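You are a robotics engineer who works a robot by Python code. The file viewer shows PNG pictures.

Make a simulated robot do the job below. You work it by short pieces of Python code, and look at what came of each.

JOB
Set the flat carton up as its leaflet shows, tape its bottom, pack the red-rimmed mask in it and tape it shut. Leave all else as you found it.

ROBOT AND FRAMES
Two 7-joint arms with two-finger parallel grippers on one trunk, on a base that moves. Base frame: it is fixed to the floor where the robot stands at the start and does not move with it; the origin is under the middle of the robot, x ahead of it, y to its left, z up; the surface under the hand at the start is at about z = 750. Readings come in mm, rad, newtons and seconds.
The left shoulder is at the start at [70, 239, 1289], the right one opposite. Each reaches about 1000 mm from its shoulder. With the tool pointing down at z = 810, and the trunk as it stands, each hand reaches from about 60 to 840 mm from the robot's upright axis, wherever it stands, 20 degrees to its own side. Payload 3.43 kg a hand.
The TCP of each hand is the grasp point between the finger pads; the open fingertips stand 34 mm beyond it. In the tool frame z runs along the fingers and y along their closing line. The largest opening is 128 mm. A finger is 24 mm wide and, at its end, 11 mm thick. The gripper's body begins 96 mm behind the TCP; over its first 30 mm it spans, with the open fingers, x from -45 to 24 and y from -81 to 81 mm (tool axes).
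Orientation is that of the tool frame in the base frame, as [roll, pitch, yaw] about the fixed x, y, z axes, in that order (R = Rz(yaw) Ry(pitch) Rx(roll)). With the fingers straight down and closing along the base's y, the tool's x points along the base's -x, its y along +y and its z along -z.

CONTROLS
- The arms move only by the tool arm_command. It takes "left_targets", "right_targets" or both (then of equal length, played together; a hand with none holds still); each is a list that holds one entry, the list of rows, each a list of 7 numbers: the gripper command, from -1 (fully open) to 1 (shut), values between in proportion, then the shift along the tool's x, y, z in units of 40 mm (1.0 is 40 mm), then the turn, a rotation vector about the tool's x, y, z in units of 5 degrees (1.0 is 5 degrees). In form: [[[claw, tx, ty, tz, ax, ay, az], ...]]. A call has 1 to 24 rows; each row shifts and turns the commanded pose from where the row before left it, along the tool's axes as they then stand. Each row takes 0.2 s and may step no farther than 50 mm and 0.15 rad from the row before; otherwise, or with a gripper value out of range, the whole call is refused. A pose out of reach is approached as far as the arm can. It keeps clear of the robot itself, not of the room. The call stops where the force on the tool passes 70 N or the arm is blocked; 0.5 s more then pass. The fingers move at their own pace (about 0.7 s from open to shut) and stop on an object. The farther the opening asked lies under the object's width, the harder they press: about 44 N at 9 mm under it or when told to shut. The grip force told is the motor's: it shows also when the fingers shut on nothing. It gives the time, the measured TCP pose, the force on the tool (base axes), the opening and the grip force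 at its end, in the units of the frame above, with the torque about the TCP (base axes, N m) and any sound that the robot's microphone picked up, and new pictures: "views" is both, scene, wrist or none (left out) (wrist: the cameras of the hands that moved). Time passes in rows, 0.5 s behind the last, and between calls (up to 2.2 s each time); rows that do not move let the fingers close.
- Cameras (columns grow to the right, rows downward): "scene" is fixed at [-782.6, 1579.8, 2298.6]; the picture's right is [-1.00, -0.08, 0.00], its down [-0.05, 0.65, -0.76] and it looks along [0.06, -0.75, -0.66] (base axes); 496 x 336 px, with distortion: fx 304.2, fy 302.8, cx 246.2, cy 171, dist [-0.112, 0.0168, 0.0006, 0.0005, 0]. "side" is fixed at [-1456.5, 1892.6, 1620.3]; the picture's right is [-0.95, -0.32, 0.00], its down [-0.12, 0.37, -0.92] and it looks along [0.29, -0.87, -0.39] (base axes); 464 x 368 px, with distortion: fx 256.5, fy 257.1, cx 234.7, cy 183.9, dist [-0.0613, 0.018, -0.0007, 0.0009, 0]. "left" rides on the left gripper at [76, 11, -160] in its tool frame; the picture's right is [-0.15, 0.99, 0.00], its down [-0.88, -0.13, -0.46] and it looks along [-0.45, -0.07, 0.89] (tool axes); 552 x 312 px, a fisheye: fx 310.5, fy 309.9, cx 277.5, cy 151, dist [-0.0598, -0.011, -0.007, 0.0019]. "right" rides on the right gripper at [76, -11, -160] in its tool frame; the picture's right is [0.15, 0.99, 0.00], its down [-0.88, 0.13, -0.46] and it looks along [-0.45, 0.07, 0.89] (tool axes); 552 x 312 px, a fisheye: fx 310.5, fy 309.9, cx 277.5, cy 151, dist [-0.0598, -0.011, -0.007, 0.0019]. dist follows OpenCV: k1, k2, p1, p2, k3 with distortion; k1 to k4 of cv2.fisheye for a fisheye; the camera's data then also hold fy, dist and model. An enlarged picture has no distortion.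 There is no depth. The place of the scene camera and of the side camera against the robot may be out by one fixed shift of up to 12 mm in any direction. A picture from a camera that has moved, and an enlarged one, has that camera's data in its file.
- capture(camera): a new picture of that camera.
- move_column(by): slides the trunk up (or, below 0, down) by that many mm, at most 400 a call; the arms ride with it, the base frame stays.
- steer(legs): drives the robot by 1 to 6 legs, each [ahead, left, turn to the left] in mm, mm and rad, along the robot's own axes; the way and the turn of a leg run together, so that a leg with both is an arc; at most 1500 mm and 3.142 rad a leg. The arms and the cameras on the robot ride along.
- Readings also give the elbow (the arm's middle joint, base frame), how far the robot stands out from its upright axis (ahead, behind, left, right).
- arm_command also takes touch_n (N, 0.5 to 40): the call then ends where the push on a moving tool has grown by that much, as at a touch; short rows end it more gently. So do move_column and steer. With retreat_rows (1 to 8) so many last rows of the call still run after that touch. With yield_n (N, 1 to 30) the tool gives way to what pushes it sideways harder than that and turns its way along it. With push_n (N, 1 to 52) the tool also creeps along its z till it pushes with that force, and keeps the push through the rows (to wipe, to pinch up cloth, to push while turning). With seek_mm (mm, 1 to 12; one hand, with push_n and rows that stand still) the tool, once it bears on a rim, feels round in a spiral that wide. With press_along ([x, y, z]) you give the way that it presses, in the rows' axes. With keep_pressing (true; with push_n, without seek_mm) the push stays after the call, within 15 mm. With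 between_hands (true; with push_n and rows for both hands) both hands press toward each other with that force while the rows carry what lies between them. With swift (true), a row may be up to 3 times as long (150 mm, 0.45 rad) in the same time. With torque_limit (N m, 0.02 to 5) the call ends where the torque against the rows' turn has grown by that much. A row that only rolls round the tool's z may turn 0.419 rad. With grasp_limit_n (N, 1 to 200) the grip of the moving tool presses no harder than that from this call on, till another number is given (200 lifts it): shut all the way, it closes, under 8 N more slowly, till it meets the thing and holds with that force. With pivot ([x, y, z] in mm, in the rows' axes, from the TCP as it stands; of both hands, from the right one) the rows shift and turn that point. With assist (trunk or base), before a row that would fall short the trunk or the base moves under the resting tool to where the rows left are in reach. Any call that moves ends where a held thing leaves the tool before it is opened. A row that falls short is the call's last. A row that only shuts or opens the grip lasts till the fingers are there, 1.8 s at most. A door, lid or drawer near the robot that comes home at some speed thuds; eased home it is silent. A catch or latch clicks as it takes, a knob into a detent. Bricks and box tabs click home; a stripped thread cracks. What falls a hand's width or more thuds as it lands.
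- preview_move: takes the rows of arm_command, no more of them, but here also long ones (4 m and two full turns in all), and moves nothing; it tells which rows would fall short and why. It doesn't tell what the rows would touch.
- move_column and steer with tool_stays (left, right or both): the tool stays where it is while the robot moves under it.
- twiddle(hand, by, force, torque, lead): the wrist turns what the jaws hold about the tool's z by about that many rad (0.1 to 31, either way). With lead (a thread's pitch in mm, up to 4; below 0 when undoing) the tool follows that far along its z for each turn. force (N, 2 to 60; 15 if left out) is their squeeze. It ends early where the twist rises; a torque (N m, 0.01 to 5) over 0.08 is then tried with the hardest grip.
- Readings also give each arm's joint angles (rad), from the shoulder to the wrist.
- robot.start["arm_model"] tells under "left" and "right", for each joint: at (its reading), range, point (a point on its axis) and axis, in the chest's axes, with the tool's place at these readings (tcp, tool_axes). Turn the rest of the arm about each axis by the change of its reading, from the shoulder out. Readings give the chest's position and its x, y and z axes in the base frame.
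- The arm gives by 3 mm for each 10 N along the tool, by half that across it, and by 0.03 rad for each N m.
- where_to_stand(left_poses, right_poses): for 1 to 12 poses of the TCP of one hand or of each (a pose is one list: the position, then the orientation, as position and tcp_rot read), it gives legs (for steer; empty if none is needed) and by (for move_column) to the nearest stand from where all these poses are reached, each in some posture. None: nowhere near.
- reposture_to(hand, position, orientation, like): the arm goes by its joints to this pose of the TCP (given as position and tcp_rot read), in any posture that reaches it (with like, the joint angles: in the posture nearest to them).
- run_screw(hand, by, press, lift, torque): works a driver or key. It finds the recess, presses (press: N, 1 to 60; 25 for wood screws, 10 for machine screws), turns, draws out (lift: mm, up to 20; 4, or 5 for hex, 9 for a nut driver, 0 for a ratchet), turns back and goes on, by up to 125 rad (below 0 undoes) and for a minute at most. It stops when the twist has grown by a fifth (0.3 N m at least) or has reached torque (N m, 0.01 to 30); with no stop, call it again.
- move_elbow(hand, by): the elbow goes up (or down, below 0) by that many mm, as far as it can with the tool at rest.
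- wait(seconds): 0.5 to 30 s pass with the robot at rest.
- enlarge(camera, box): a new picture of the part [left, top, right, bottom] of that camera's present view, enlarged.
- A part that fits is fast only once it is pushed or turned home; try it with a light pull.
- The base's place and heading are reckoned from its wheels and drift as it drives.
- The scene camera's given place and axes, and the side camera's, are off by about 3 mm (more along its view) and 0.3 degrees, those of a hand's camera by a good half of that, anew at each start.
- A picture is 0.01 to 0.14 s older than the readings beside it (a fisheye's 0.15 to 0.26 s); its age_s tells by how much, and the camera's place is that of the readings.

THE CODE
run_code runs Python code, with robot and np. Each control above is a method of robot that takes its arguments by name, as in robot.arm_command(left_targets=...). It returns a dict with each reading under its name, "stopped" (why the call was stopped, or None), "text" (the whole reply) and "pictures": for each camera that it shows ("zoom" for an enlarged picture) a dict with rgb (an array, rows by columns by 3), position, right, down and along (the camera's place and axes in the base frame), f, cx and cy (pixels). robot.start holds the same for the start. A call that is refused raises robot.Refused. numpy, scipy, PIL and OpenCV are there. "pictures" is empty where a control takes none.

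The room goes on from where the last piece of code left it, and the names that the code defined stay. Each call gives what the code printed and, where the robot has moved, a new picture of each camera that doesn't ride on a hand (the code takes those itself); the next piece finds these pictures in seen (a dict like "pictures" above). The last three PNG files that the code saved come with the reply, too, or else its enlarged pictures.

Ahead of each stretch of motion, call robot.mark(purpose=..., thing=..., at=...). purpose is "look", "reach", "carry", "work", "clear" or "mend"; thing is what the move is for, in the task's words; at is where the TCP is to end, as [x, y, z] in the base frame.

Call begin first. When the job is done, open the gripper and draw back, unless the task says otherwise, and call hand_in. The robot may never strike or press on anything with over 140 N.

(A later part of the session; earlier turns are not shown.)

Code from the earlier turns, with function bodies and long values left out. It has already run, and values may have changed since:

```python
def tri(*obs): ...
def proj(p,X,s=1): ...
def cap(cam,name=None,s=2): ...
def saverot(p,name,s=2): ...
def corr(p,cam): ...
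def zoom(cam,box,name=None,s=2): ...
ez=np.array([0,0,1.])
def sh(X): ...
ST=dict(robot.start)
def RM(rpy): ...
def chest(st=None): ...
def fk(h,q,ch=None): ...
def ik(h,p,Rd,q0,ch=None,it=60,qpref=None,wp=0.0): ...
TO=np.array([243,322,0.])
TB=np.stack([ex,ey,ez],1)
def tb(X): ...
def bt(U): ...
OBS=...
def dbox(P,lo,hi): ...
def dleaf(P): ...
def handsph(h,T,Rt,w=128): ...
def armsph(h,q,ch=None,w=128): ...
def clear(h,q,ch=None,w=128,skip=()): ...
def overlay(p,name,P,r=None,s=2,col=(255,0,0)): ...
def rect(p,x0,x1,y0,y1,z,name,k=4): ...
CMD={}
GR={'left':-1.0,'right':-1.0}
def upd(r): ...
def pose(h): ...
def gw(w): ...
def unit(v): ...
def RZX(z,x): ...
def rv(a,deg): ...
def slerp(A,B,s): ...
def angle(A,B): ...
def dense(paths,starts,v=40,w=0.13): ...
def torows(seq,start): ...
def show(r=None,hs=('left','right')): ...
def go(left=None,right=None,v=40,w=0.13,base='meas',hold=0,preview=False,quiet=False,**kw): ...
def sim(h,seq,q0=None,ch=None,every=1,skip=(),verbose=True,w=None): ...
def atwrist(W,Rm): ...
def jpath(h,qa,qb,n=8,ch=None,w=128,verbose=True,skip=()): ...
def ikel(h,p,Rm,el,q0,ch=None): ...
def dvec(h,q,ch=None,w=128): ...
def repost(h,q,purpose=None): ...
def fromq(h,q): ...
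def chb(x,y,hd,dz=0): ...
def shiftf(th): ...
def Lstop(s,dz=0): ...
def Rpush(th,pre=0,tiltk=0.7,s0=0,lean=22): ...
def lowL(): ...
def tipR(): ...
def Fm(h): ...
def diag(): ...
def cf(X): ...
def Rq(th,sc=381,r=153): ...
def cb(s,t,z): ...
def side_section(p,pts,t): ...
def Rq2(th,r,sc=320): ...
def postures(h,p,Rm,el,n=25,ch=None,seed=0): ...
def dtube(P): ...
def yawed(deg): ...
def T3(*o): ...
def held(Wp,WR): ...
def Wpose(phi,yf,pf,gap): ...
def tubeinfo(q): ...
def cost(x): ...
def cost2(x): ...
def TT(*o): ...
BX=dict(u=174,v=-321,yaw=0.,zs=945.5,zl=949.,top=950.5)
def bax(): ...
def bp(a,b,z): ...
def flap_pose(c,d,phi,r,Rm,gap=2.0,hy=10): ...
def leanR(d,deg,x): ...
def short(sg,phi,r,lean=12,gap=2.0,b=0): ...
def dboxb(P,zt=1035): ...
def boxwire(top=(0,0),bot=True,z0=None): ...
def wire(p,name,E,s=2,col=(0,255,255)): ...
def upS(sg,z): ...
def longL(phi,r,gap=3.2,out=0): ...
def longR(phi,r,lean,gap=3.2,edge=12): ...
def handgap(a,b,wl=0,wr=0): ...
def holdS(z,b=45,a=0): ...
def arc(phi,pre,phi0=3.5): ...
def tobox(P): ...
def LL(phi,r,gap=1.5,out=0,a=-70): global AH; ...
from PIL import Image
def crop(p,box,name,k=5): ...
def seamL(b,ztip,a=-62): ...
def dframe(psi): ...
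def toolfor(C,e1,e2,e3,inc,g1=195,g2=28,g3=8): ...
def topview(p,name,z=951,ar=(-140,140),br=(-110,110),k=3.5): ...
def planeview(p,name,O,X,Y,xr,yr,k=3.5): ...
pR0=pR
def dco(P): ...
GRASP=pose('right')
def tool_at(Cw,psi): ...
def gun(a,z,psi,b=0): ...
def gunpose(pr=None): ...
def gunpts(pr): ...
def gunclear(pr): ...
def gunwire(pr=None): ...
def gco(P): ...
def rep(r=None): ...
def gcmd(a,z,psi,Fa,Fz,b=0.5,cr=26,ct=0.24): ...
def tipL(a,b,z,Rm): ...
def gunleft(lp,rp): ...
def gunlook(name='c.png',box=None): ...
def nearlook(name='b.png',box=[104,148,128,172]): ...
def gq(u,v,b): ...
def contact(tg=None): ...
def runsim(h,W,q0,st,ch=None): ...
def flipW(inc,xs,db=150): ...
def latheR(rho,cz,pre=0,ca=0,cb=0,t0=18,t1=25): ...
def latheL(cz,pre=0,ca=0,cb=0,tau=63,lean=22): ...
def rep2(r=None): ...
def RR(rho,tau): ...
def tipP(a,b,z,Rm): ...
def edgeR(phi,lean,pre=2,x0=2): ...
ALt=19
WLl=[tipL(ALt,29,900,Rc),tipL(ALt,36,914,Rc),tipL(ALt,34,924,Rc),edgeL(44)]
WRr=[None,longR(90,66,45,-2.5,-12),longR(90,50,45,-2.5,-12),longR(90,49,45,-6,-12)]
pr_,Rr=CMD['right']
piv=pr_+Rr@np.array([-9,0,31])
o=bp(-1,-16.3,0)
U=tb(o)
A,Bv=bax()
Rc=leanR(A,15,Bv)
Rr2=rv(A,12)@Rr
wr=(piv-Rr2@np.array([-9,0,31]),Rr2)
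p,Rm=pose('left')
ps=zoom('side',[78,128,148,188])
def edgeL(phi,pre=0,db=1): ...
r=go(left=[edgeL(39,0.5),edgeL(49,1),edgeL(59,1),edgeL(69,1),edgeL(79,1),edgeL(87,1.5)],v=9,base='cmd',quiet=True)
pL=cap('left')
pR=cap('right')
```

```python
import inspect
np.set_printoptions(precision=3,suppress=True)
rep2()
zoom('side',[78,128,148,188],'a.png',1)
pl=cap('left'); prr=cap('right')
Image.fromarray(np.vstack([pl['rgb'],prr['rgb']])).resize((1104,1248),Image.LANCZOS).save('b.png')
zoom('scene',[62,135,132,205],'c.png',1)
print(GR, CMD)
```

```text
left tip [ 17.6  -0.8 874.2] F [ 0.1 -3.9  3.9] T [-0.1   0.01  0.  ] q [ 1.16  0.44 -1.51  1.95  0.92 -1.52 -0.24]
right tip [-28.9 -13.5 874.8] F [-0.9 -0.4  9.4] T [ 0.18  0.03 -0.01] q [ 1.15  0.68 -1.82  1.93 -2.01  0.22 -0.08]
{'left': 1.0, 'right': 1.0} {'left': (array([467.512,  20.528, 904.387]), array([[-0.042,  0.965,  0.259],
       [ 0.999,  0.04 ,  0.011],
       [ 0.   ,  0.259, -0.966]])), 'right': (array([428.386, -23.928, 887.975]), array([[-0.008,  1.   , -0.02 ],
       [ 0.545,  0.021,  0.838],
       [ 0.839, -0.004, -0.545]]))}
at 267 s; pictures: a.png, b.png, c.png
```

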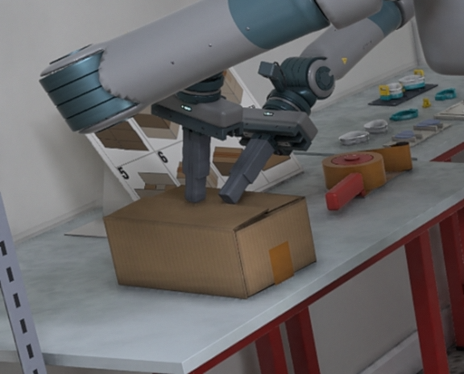

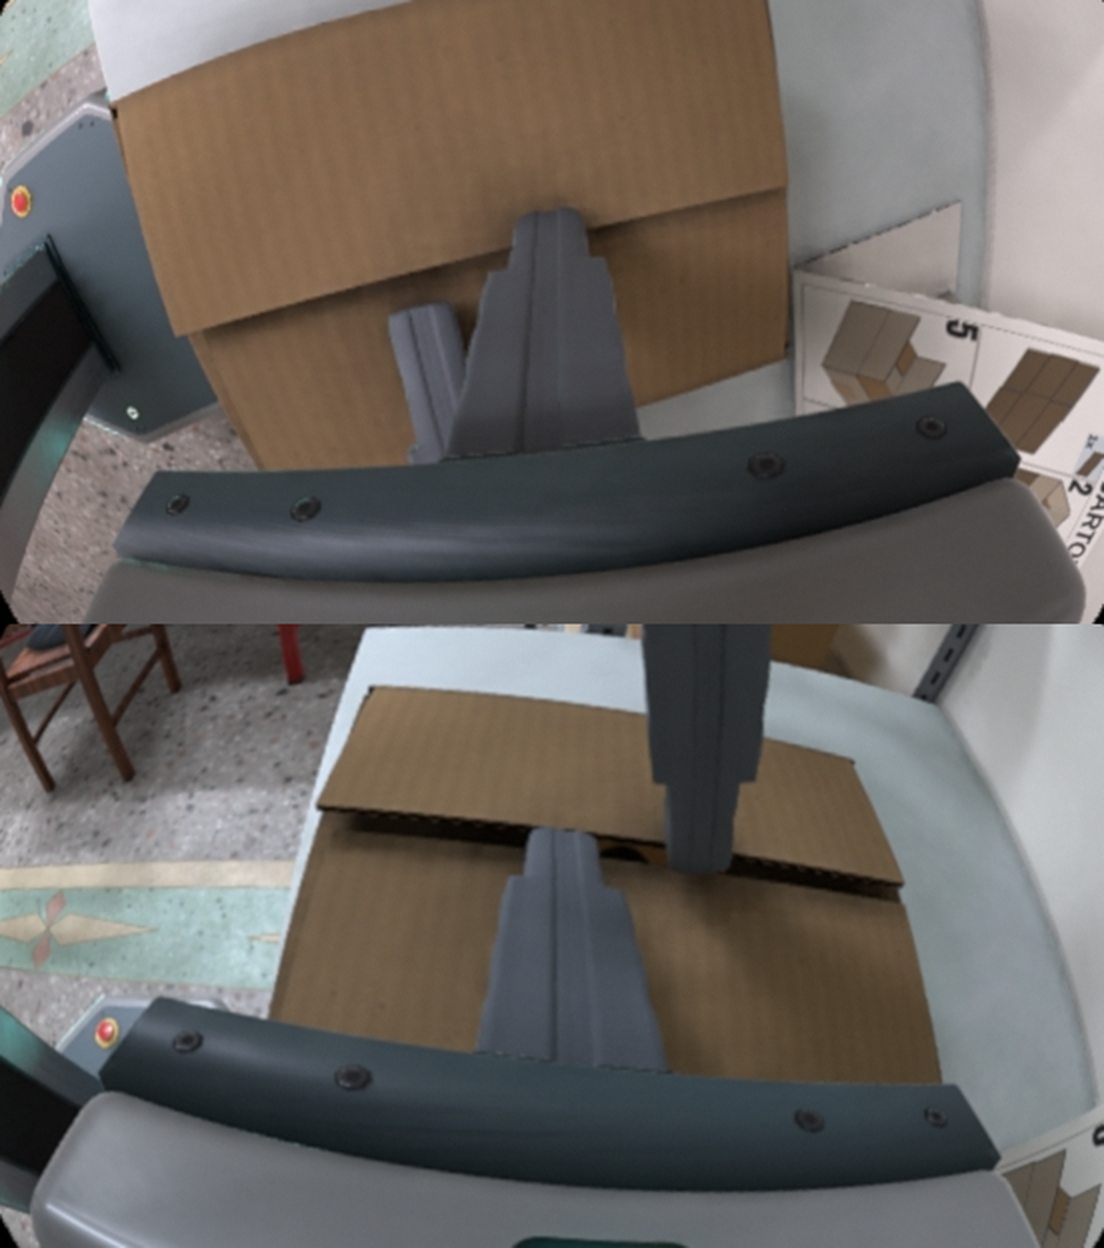

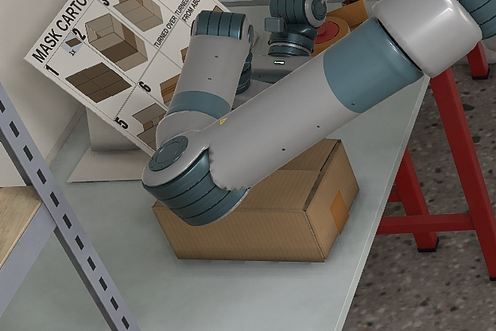

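```python
A,Bv=bax()
def gunclear(pr):
    P=gunpts(pr); U=(P-TO)@TB; Bq=np.array([tobox(x) for x in P])
    return dict(table=round(P[:,2].min()-750),leaf=round(dleaf(U).min()),box=round(dbox(Bq,np.array([-121,-89,750]),np.array([123,89,866.5])).min()))
print(OBS)
pg,Rg=GRASP
DZ=84.2
W=[(pg-120*Rg[:,2],Rg,0),(pg,Rg,0)]
qR=ST['right_joint angles']
p0,R0=pose('right')
W0=[(p0+np.array([0,-25,45]),slerp(R0,Rg,0.15),0)]+W
q=runsim('right',W0,qR,(p0,R0))
Rf=gun(152,985-DZ,-10)[1]
W1=[(pg+[0,0,45],Rg,1),(pg+[15,20,170],slerp(Rg,Rf,.25),1),(np.array([590,-215,1050.]),slerp(Rg,Rf,.65),1),gun(152,985-DZ,-10)+(1,),gun(143,892-DZ,-8)+(1,),gun(134,892-DZ,-8)+(1,),gun(134,946-DZ,-8)+(1,),gun(60,962-DZ,0)+(1,),gun(-108,962-DZ,26)+(1,),gun(-135,957-DZ,35)+(1,),gun(-133,890-DZ,55)+(1,),gun(-133,890-DZ,38)+(1,)]
q=runsim('right',W1,q,(pg,Rg))
for w_ in W1: print(gunclear(w_[:2]))
```

```text
{'post': ([196, 28, 0], [236, 33, 1700]), 'board': ([196, 28, 1122], [600, 1000, 1166]), 'top': ([196, 28, 1650], [600, 1000, 1700]), 'pan': ([280, 85, 1165], [530, 190, 1185]), 'low': ([196, 28, 560], [600, 1000, 790]), 'wall': ([610, -3000, 0], [900, 3000, 2500]), 'table': ([0, -2000, 715], [600, 0, 750]), 'rpost': ([560, 28, 0], [600, 68, 1700]), 'post2': ([196, 28, 0], [201, 68, 1700]), 'pan2': ([280, 190, 1165], [530, 305, 1218])}
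   [430. -50. 938.] err 0 elb [ 421. -549. 1210.] wr [ 442. -238. 1080.] [1.34, 0.72, -1.92, 2.01, -1.85, 0.29, -0.13] [('table', (161, 36)), ('leaf', (249, 78))]
   [ 527. -424.  900.] err 0 elb [ 318. -693. 1272.] wr [ 560. -517. 1114.] [1.51, 1.15, -2.0, 1.66, -1.16, 0.97, -1.42] [('table', (116, 52)), ('leaf', (198, 78))]
   [ 510. -376.  791.] err 0 elb [ 354. -650. 1220.] wr [ 543. -470. 1005.] [1.32, 1.0, -2.04, 1.58, -1.2, 0.74, -1.41] [('table', (7, 52)), ('leaf', (151, 78))]
   [ 510. -376.  836.] err 0 elb [ 346. -664. 1244.] wr [ 543. -470. 1050.] [1.41, 1.05, -2.05, 1.67, -1.22, 0.8, -1.34] [('table', (52, 52)), ('leaf', (174, 78))]
   [ 525. -356.  961.] err 0 elb [ 309. -698. 1257.] wr [ 566. -525. 1120.] [1.4, 1.17, -1.83, 1.64, -0.74, 0.97, -1.59] [('table', (182, 36)), ('leaf', (208, 78))]
   [ 590. -215. 1050.] err 0 elb [ 359. -634. 1190.] wr [ 617. -448. 1076.] [1.16, 0.95, -1.54, 1.44, -0.11, 0.96, -1.83] [('leaf', (154, 78)), ('table', (263, 78))]
   [ 673.   18. 1087.] err 0 elb [ 413. -402. 1081.] wr [ 665. -197.  989.] [0.99, 0.34, -1.25, 0.94, 0.22, 0.99, -2.02] [('leaf', (56, 78)), ('wall', (168, 80))]
   [657.  17. 996.] err 0 elb [ 394. -353. 1048.] wr [ 653. -197.  897.] [0.92, 0.22, -1.26, 0.64, 0.18, 1.23, -2.11] [('leaf', (21, 78)), ('table', (101, 21))]
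   [648.  17. 996.] err 0 elb [ 391. -367. 1044.] wr [ 644. -198.  897.] [0.9, 0.25, -1.26, 0.72, 0.18, 1.18, -2.12] [('leaf', (29, 78)), ('table', (101, 21))]
   [ 648.   17. 1050.] err 0 elb [ 399. -404. 1059.] wr [ 644. -198.  951.] [0.93, 0.34, -1.25, 0.95, 0.2, 1.03, -2.1] [('leaf', (56, 78)), ('table', (155, 21))]
   [ 548.   12. 1072.] err 0 elb [ 367. -474. 1038.] wr [ 557. -202.  973.] [0.81, 0.49, -1.2, 1.41, 0.17, 0.8, -2.29] [('leaf', (149, 78)), ('table', (177, 21))]
   [ 292.    2. 1065.] err 0 elb [ 279. -542.  986.] wr [ 345. -210.  977.] [0.52, 0.62, -1.22, 2.03, -0.1, 0.5, -2.76] [('table', (174, 13)), ('leaf', (356, 21))]
   [ 236.   -1. 1049.] err 0 elb [ 262. -548.  978.] wr [ 303. -212.  968.] [0.47, 0.63, -1.27, 2.1, -0.22, 0.47, -2.87] [('table', (171, 16)), ('leaf', (388, 21))]
   [183.  -3. 941.] err 0 elb [ 190. -537.  934.] wr [ 274. -213.  885.] [0.25, 0.56, -1.16, 1.93, -0.66, 0.68, -2.98] [('table', (98, 21)), ('leaf', (381, 21))]
   [229.  -1. 977.] err 0 elb [ 202. -534.  937.] wr [ 300. -212.  899.] [0.28, 0.55, -1.12, 1.92, -0.48, 0.67, -2.79] [('table', (105, 21)), ('leaf', (361, 21))]
{'table': 44, 'leaf': 105, 'box': 208}
{'table': 93, 'leaf': 143, 'box': 216}
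{'table': 105, 'leaf': 109, 'box': 184}
{'table': 139, 'leaf': 80, 'box': 33}
{'table': 46, 'leaf': 70, 'box': 8}
{'table': 46, 'leaf': 72, 'box': 0}
{'table': 100, 'leaf': 82, 'box': 0}
{'table': 116, 'leaf': 150, 'box': 0}
{'table': 116, 'leaf': 332, 'box': 0}
{'table': 111, 'leaf': 355, 'box': 3}
{'table': 44, 'leaf': 336, 'box': 0}
{'table': 44, 'leaf': 337, 'box': 0}
at 267 s; pictures: none, as the robot has not moved
```

```python
qq=np.array([0.92, 0.22, -1.26, 0.64, 0.18, 1.23, -2.11])
P,r=armsph('right',qq,None,20); U=(P-TO)@TB
d=dleaf(U)-r
for i in np.argsort(d)[:8]: print(i,U[i].round(),r[i],d[i].round())
pr_=cap('right'); pl_=cap('left')
print(pl_.keys())
```

```text
78 [ 408. -459.  918.] 19.0 21.0
79 [ 395. -483.  908.] 19.0 28.0
80 [ 411. -474.  949.] 19.0 35.0
74 [ 388. -457.  921.] 19.0 40.0
81 [ 397. -497.  939.] 19.0 41.0
75 [ 378. -481.  910.] 19.0 44.0
21 [ 331. -575.  899.] 46.0 51.0
76 [ 390. -472.  951.] 19.0 54.0
dict_keys(['position', 'right', 'down', 'along', 'f', 'cx', 'cy', 'fy', 'dist', 'model', 'age_s', 'rgb'])
at 267 s; pictures: none, as the robot has not moved
```

```python
T=tipL(19,0,859.5,Rc)
print(T[0],pose('left')[0],CMD['left'][0])
robot.mark(purpose='work',thing='top long flaps of the carton (press the seam flat)',at=T[0].tolist())
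r=go(left=[T+(1,)],v=5,base='cmd',hold=1,quiet=True)
rep2(r)
pl=cap('left'); prr=cap('right')
Image.fromarray(np.vstack([pl['rgb'],prr['rgb']])).resize((1104,1248),Image.LANCZOS).save('b.png')
```

```text
[467.58   18.912 894.412] [466.1  18.3 907. ] [467.512  20.528 904.387]
left tip [ 18.9  -1.5 865.9] F [-0.1 -0.7  8.4] T [-0.04  0.01  0.02] q [ 1.15  0.44 -1.52  1.94  0.91 -1.52 -0.24]
right tip [-29.2 -13.2 874.8] F [1.1 0.6 8.8] T [ 0.18 -0.02 -0.01] q [ 1.15  0.68 -1.82  1.93 -2.01  0.22 -0.08]
t 268.1 None None
at 268 s; pictures: scene, side, b.png
```

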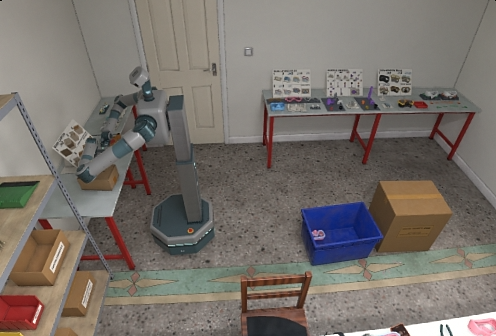

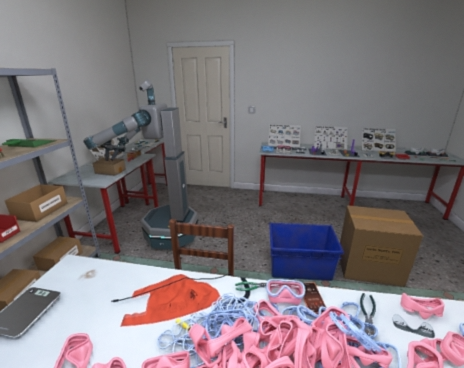

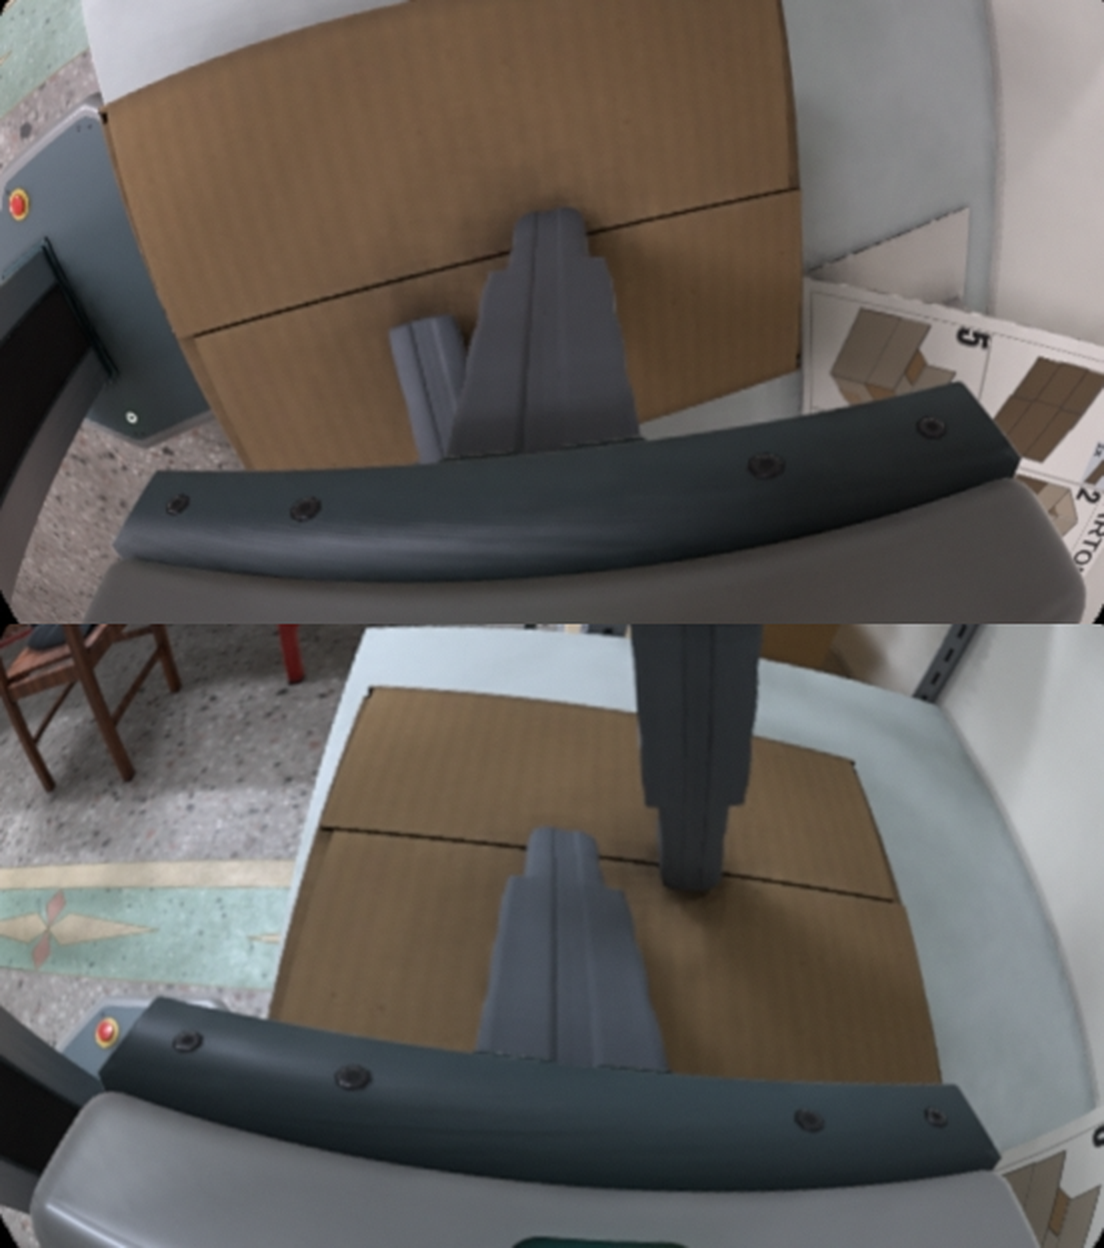

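```python
i1=topview(pl,'a.png',z=866); i2=topview(prr,'c.png',z=866)
print(Rc)
```

```text
[[-0.042  0.965  0.259]
 [ 0.999  0.04   0.011]
 [ 0.     0.259 -0.966]]
at 268 s; pictures: a.png, c.png
```

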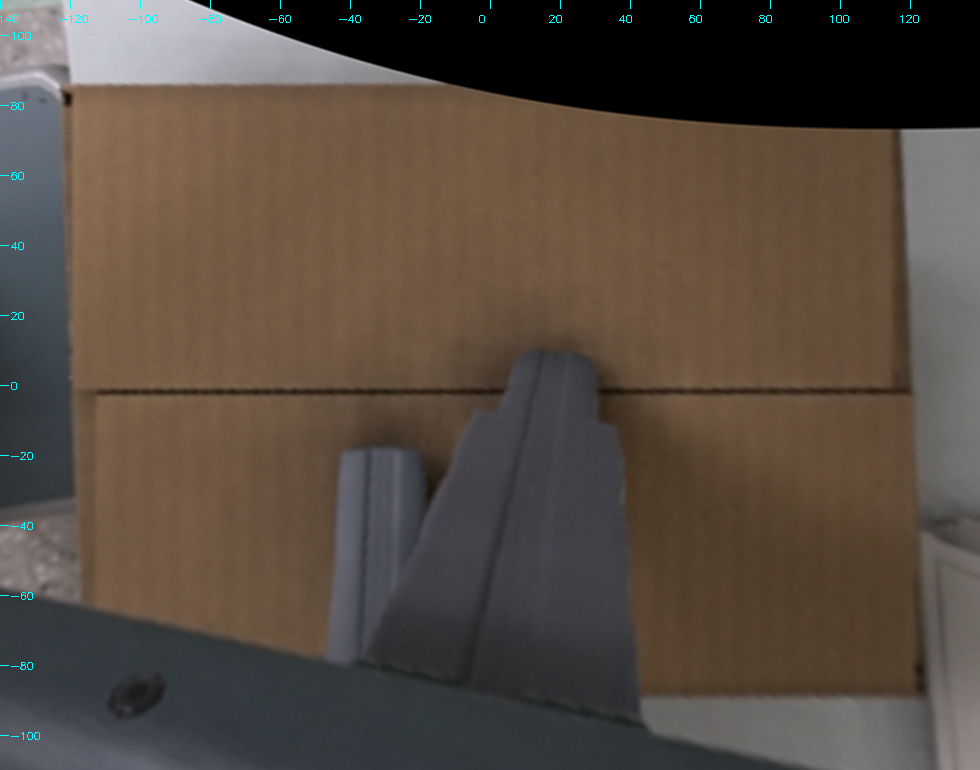

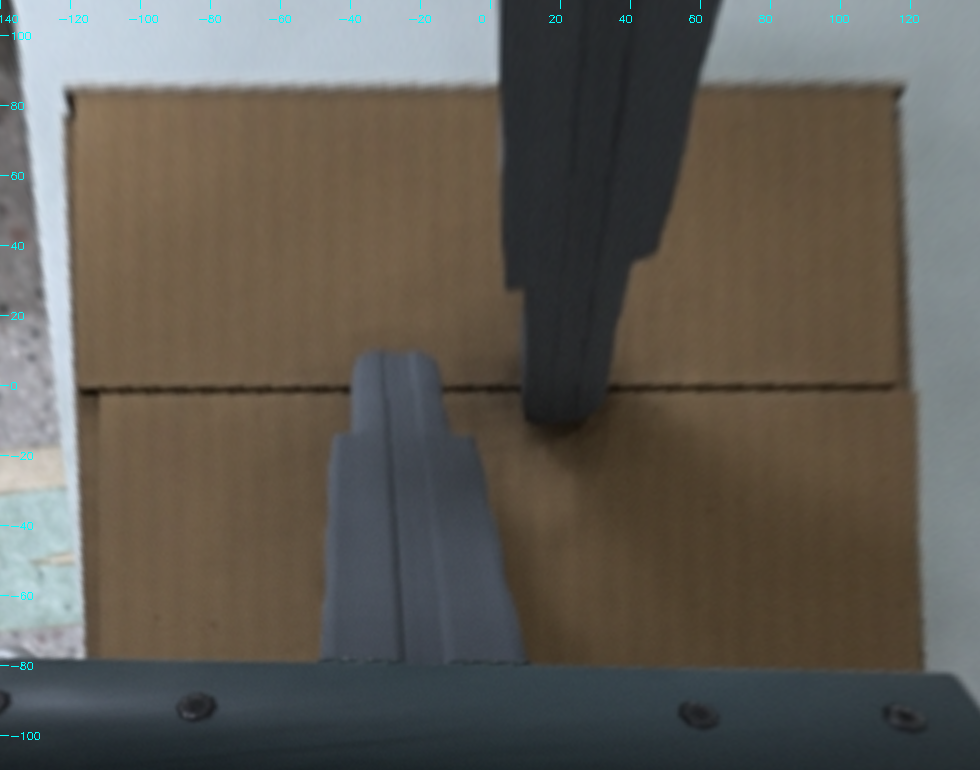

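```python
p0,R0=pose('right'); pc,Rcm=CMD['right']
pre=pg-120*Rg[:,2]
TL=tipL(19,0,857.3,Rc)
WR=[(pc+np.array([0,0,1.]),Rcm,1),(pc+np.array([0,-4,16]),Rcm,1),(p0+np.array([8,-50,55]),slerp(R0,Rg,0.18),0.8),(pre+np.array([-25,100,25]),slerp(R0,Rg,0.8),gw(60)),(pre,Rg,gw(60))]
q=runsim('right',WR,ST['right_joint angles'],(p0,R0))
robot.mark(purpose='reach',thing='tape dispenser (handle)',at=pg.tolist())
r=go(left=[TL+(1,)],right=WR,v=[15,15,35,45,35],w=0.12,base='cmd',quiet=True)
rep2(r); print(pose('right')[0],pre)
prr=cap('right','b.png',2)
zoom('side',[78,128,148,188],'a.png',1)
```

```text
[428. -24. 889.] err 0 elb [ 406. -534. 1146.] wr [ 433. -222. 1018.] [1.15, 0.67, -1.82, 1.91, -2.01, 0.23, -0.07] [('table', (113, 52)), ('leaf', (222, 78))]
   [428. -28. 904.] err 0 elb [ 407. -540. 1154.] wr [ 433. -226. 1033.] [1.17, 0.69, -1.81, 1.94, -2.0, 0.25, -0.06] [('table', (128, 52)), ('leaf', (230, 78))]
   [438. -75. 948.] err 0 elb [ 419. -563. 1241.] wr [ 451. -260. 1093.] [1.44, 0.75, -2.01, 2.02, -1.67, 0.25, -0.3] [('table', (170, 36)), ('leaf', (251, 78))]
   [ 502. -324.  925.] err 0 elb [ 337. -676. 1274.] wr [ 533. -443. 1126.] [1.52, 1.09, -1.99, 1.82, -1.16, 0.83, -1.19] [('table', (142, 36)), ('leaf', (219, 78))]
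   [ 527. -424.  900.] err 0 elb [ 318. -692. 1273.] wr [ 560. -517. 1114.] [1.51, 1.15, -2.0, 1.65, -1.16, 0.97, -1.42] [('table', (116, 52)), ('leaf', (198, 78))]
left tip [ 18.9  -1.5 865.5] F [-1.8 -0.1 14.6] T [0.03 0.07 0.01] q [ 1.15  0.44 -1.52  1.93  0.91 -1.52 -0.24]
right tip [  47.2 -433.8  870.3] F [0.5 0.2 0.2] T [-0.01  0.    0.  ] q [ 1.48  1.17 -1.96  1.66 -1.17  0.98 -1.43]
t 272.3 None None
[ 527.4 -426.6  901.1] [ 526.681 -423.674  899.725]
at 272 s; pictures: scene, side, b.png, a.png
```

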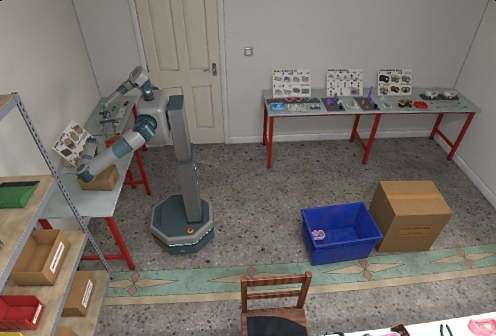

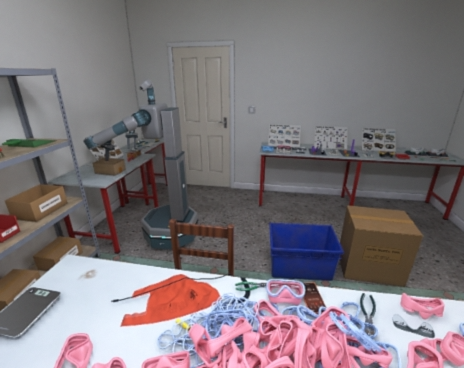

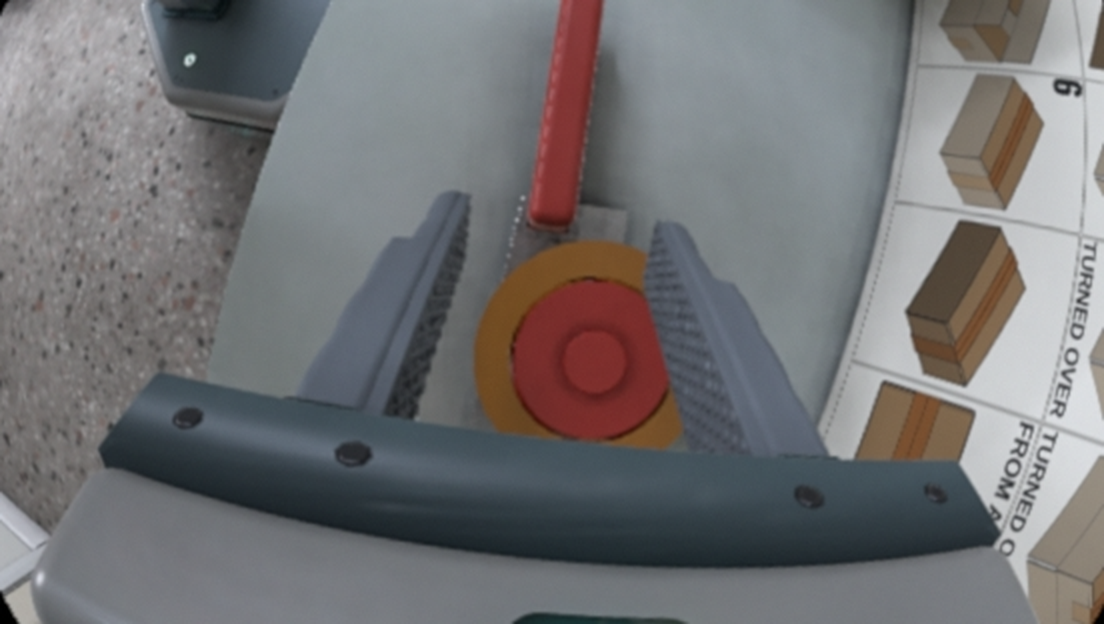

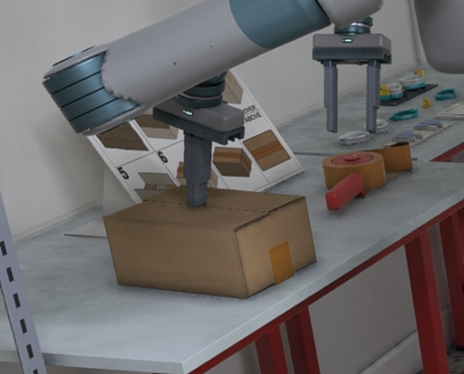

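```python
CMD['right']=pose('right')
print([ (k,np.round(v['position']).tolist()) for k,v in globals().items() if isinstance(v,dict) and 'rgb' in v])
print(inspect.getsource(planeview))
Cw,D=gunpose((pg,Rg)); print(Cw,D)
planeview(prr,'a.png',np.array([Cw[0],Cw[1],0])+ez*(Cw[2]+25),D[:,0],D[:,1],(-30,130),(20,300),3.5)
planeview(prr,'c.png',np.array([Cw[0],Cw[1],0])+ez*(Cw[2]+15),D[:,0],D[:,1],(-30,130),(20,300),3.5)
print(D.T@(pg-Cw))
```

```text
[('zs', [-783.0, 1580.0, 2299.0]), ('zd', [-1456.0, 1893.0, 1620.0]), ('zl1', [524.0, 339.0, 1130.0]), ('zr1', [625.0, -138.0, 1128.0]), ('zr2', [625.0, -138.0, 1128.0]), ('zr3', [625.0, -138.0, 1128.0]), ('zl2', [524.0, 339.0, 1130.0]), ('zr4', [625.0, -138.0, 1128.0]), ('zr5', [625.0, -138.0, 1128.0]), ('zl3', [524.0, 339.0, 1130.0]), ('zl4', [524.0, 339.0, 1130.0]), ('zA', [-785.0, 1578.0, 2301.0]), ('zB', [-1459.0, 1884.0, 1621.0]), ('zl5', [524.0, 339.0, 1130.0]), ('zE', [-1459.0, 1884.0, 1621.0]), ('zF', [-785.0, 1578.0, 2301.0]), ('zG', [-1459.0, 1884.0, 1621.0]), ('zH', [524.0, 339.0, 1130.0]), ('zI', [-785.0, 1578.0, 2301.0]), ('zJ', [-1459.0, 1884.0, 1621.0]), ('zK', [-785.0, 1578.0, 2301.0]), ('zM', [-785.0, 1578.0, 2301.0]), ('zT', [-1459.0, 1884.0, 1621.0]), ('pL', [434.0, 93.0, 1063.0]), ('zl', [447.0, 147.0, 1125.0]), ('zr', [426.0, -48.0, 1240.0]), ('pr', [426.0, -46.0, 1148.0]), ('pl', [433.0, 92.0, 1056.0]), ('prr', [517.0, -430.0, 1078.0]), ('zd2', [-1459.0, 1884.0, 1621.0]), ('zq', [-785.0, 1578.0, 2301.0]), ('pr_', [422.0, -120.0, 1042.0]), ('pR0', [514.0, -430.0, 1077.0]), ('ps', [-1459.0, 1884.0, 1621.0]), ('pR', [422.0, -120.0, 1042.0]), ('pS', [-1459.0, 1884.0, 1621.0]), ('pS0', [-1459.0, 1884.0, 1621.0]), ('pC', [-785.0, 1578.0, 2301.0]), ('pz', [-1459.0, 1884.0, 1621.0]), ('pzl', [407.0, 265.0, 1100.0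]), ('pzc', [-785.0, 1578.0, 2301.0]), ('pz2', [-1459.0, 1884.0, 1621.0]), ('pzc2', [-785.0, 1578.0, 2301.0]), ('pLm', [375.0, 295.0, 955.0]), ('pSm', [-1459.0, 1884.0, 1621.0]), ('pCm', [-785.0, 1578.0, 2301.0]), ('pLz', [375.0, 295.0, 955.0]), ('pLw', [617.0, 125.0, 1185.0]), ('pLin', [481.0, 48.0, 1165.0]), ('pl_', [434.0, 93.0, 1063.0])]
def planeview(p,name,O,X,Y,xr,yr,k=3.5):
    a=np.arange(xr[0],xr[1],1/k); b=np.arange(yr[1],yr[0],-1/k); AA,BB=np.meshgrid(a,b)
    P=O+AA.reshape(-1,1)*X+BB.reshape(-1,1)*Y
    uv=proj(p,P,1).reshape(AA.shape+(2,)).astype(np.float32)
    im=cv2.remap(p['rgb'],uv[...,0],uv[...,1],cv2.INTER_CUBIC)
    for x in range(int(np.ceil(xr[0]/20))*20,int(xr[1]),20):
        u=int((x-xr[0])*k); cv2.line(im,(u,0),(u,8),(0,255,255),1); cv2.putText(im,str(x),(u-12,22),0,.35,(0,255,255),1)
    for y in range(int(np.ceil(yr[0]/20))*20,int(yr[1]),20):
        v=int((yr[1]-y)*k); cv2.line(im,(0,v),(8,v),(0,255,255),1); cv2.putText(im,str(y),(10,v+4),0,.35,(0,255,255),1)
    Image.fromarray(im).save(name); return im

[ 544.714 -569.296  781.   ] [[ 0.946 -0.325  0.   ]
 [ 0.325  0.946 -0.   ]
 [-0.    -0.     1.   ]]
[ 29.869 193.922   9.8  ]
at 272 s; pictures: a.png, c.png
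```

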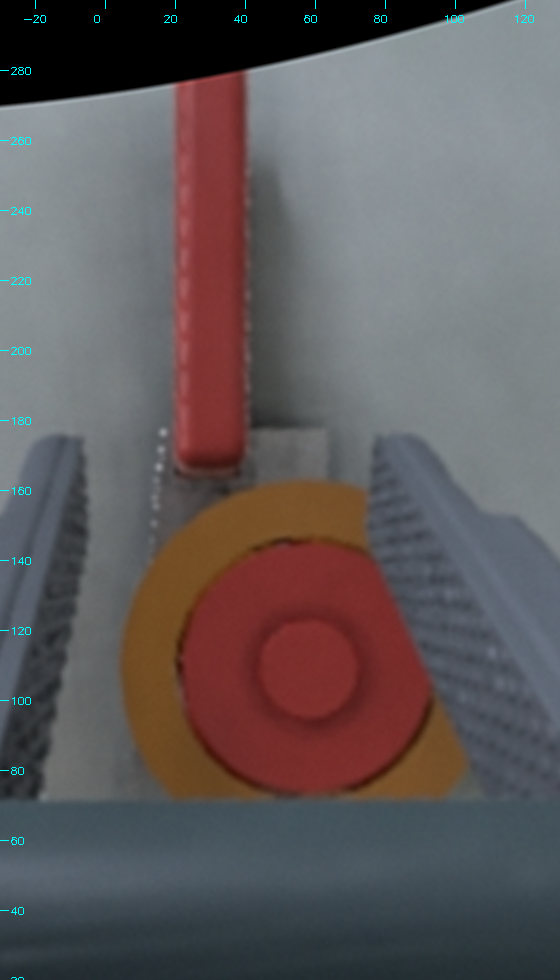

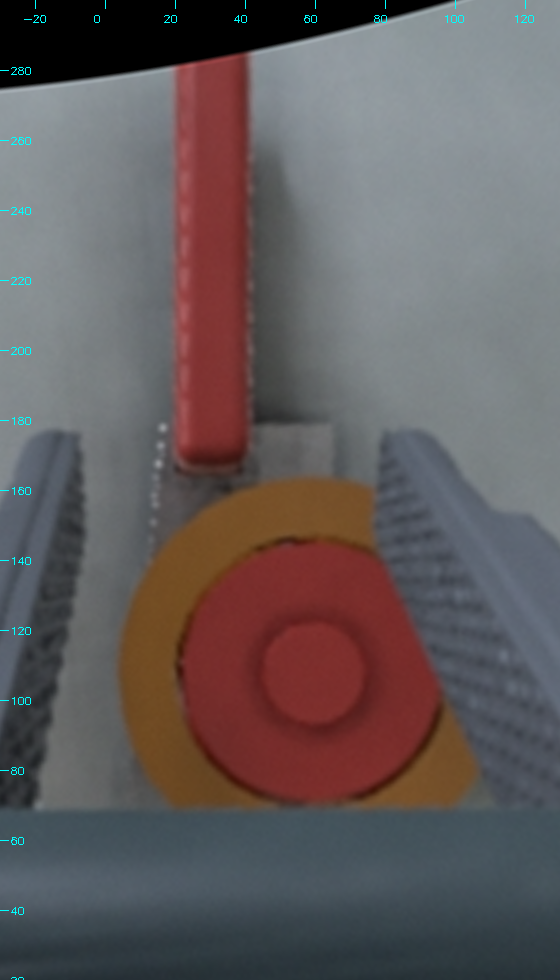

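```python
O=np.array([Cw[0],Cw[1],Cw[2]+22])
i1=planeview(prr,'a.png',O,D[:,0],D[:,1],(-30,130),(20,300),3.5)
i0=planeview(pR0,'c.png',O,D[:,0],D[:,1],(-30,130),(20,300),3.5)
Image.fromarray(np.hstack([i0,i1])).save('b.png')
import os
os.remove('a.png'); os.remove('c.png')
```

```text
at 272 s; pictures: b.png
```

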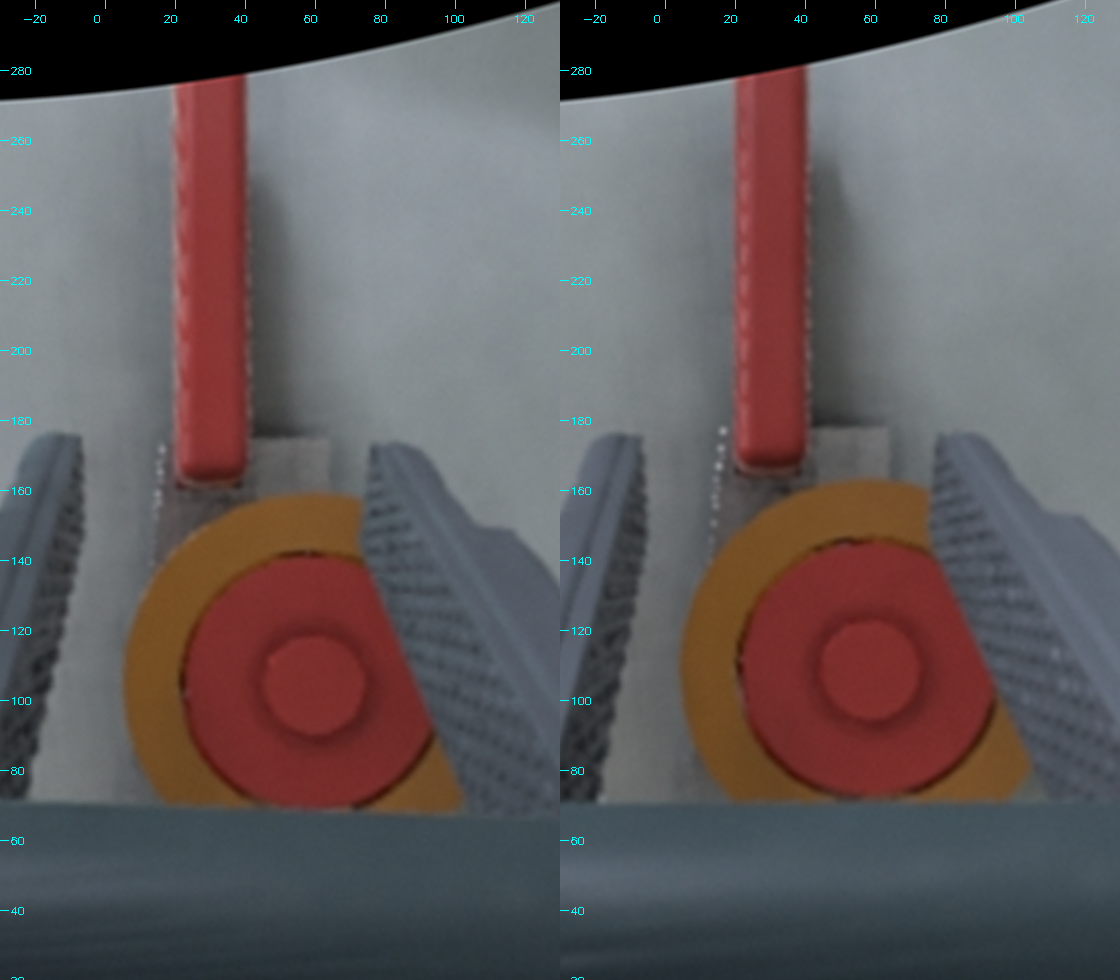

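```python
pg2=pg+4*D[:,1]+0.2*D[:,0]; Rg2=rv(ez,-0.3)@Rg
GRASP2=(pg2,Rg2)
robot.mark(purpose='reach',thing='tape dispenser (handle)',at=pg2.tolist())
r=go(right=[(pg2-45*Rg2[:,2],Rg2,gw(50)),(pg2-10*Rg2[:,2],Rg2,gw(46)),(pg2,Rg2,gw(46))],v=[30,20,10],quiet=True)
print(pose('right')[0]-pg2,ST['right_contact_force'],r['stopped'])
if not r['stopped'] and np.linalg.norm(ST['right_contact_force'])<3:
    r=go(right=[(pg2,Rg2,1)],base='cmd',hold=1,quiet=True)
print(pose('right')[0]-pg2,ST['right_contact_force'],ST['right_torque'],ST['right_gripper_width'],r['stopped'])
prg=cap('right','b.png',2)
```

```text
[-0.088  2.352 -1.2  ] [0.4, -0.1, 0.7] None
[ 0.512  2.252 -2.1  ] [-0.2, 1.5, 0.7] [-0.98, 0.02, -0.1] 21.8 None
at 276 s; pictures: scene, side, b.png
```

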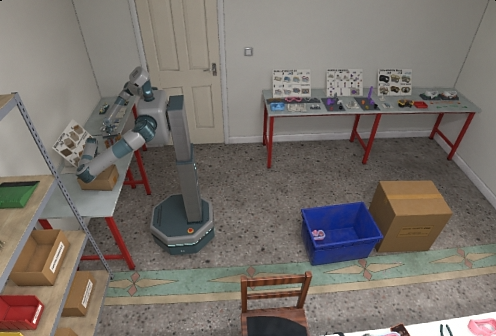

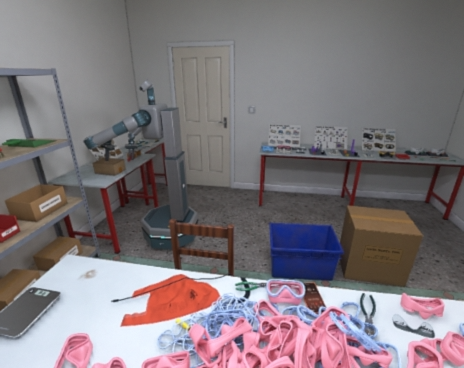

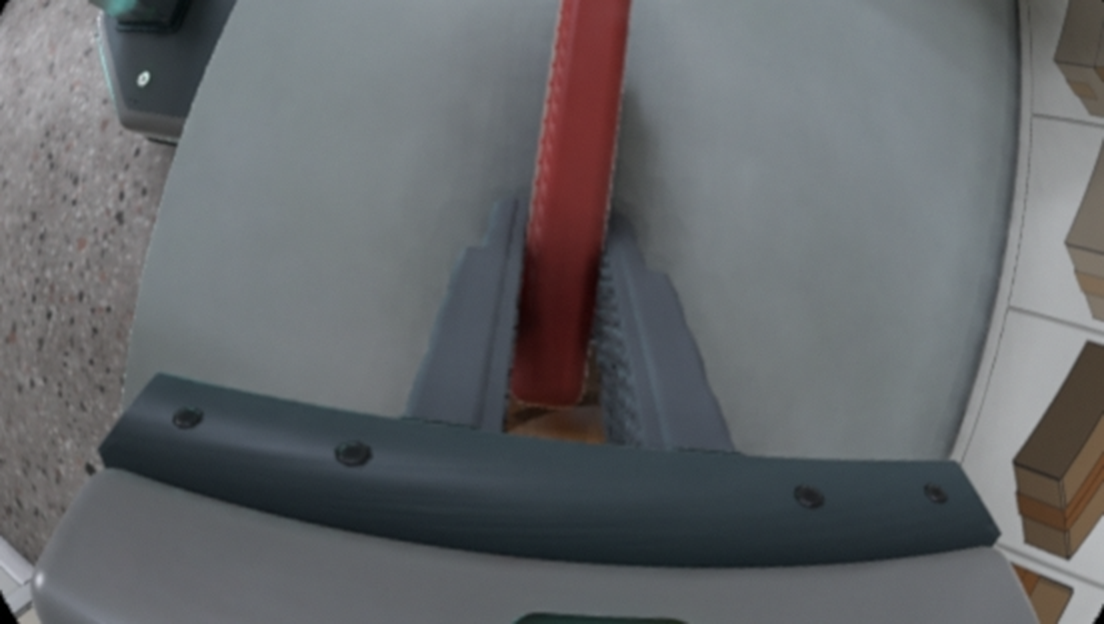

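```python
def armgap(W,st,q0,qL=None):
    qL=ST['left_joint angles'] if qL is None else qL
    PL,rL=armsph('left',qL,None,0)
    seq=dense({'right':W},{'right':st},30,0.12)['right']; q=np.array(q0,float); out=[]
    for p,Rm,g in seq:
        q,_,_=ik('right',p,Rm,q); P,rr=armsph('right',q,None,20); G=gunpts((p,Rm))
        d1=(np.linalg.norm(P[:,None]-PL[None],axis=2)-rr[:,None]-rL[None]).min(); d2=(np.linalg.norm(G[:,None]-PL[None],axis=2)-rL[None]).min()
        c=gunclear((p,Rm)); cl=clear('right',q,None,20)
        out.append((round(d1),round(d2),c['table'],c['leaf'],c['box'],cl['leaf'][0]))
    return np.array(out)
PSI0=-5
Hov=gun(150,985-DZ,PSI0-2)
Rf=Hov[1]; pcur,Rcur=pose('right')
W1=[(pcur+[0,0,45],Rg2,1),(pcur+[15,20,160],slerp(Rg2,Rf,.25),1),(np.array([595,-200,1060.]),slerp(Rg2,Rf,.65),1),Hov+(1,)]
o=armgap(W1+[gun(143,892-DZ,PSI0)+(1,),gun(134,892-DZ,PSI0)+(1,),gun(134,946-DZ,PSI0)+(1,),gun(120,962-DZ,PSI0)+(1,),gun(60,962-DZ,0)+(1,)],(pcur,Rcur),ST['right_joint angles'])
print('armL gunL table leaf box armleaf'); print(o)
```

```text
armL gunL table leaf box armleaf
[[320 283  19  98 202 162]
 [319 280  42 104 202 173]
 [333 272  50 111 195 181]
 [337 258  60 120 190 188]
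 [320 244  70 128 193 195]
 [305 230  81 136 205 202]
 [280 206  81 131 202 195]
 [257 187  83 126 205 188]
 [234 171  86 121 212 181]
 [212 160  91 117 211 174]
 [192 155  97 112 198 167]
 [175 154 104 109 189 160]
 [162 159 113 105 176 153]
 [143 152 113  96 146 142]
 [128 141 114  88 116 130]
 [117 121 115  80  80 119]
 [112 108 118  72  44 108]
 [113 102 122  71   8  97]
 [120 102 126  65  13  86]
 [101 107 132  67  22  76]
 [ 84 116 139  84  32  65]
 [ 85 113 116  80  16  56]
 [ 89 114  92  76  12  47]
 [ 96 118  69  74  10  38]
 [103 126  46  72   8  29]
 [ 97 118  46  74   0  37]
 [ 86 107  73  79   0  51]
 [ 76 100 100  85   0  64]
 [ 62  86 116  98   0  84]
 [ 49  67 116 114   0 106]
 [ 41  44 116 132   0 128]
 [ 19  21 116 150   0 149]]
at 276 s; pictures: none, as the robot has not moved
```

```python
Hov=gun(150,908,PSI0-2)
W1=[(pcur+[0,0,45],Rg2,1),(pcur+[18,25,175],slerp(Rg2,Rf,.22),1),(np.array([605,-195,1095.]),slerp(Rg2,Rf,.62),1),Hov+(1,)]
o=armgap(W1,(pcur,Rcur),ST['right_joint angles'])
print('armL gunL table leaf box armleaf'); print(o)
q=runsim('right',W1,ST['right_joint angles'],(pcur,Rcur))
```

```text
armL gunL table leaf box armleaf
[[320 283  19  98 202 162]
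 [319 280  42 104 202 173]
 [327 273  54 111 196 180]
 [336 261  66 119 190 187]
 [325 246  78 127 189 194]
 [310 235  91 134 194 201]
 [297 222 104 142 205 208]
 [276 202 106 138 206 203]
 [256 185 110 134 210 197]
 [237 173 114 130 219 192]
 [218 164 119 126 228 186]
 [202 159 126 123 218 180]
 [188 159 133 119 213 175]
 [178 165 142 116 209 169]
 [170 175 152 114 196 163]
 [153 164 147 104 164 151]
 [139 142 143  95 130 139]
 [129 124 141  86  92 127]
 [124 110 139  77  53 115]
 [124 101 139  76  25 103]
 [124 101 140  69  27  92]
 [102 108 143  70  32  80]
 [ 84 115 146  86  38  69]]
   [ 509. -370.  834.] err 0 elb [ 345. -663. 1238.] wr [ 542. -464. 1048.] [1.38, 1.04, -2.01, 1.66, -1.24, 0.81, -1.31] [('table', (50, 52)), ('leaf', (173, 78))]
   [ 527. -345.  964.] err 0 elb [ 315. -693. 1258.] wr [ 567. -506. 1131.] [1.41, 1.15, -1.81, 1.66, -0.82, 0.96, -1.52] [('table', (184, 36)), ('leaf', (208, 78))]
   [ 605. -195. 1095.] err 0 elb [ 372. -624. 1208.] wr [ 635. -426. 1133.] [1.24, 0.92, -1.5, 1.45, -0.22, 0.94, -1.69] [('leaf', (163, 78)), ('wall', (249, 80))]
   [ 661.   17. 1097.] err 0 elb [ 406. -409. 1073.] wr [ 659. -197.  998.] [0.97, 0.35, -1.17, 0.99, 0.12, 0.97, -2.01] [('leaf', (69, 78)), ('wall', (177, 80))]
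at 276 s; pictures: none, as the robot has not moved
```

```python
robot.mark(purpose='carry',thing='tape dispenser (to the far end wall of the carton)',at=Hov[0].tolist())
r=go(right=W1,v=[18,35,40,35],w=0.11,base='cmd',quiet=True)
rep(r); print(pose('right')[0]-Hov[0], np.degrees(angle(pose('right')[1],Hov[1])))
pz=gunlook('c.png')
pz=zoom('side',[70,120,130,180]); wire(pz,'a.png',gunwire())
prh=cap('right'); plh=cap('left')
Image.fromarray(np.vstack([plh['rgb'],prh['rgb']])).resize((1104,1248),Image.LANCZOS).save('b.png')
```

```text
roller [146.6   4.6 905.4] psi -7.1 F(a,b,z) [-0.2  0.2 -0.1] T [-0.06, 0.09, -0.01] w 21.8 | left [ 19.   -1.5 865.5] [-2.0, -0.4, 14.5] | (None, None, None)
[-3.2    5.194 -2.636] 0.34936820574553473
at 280 s; pictures: scene, side, c.png, a.png, b.png
```

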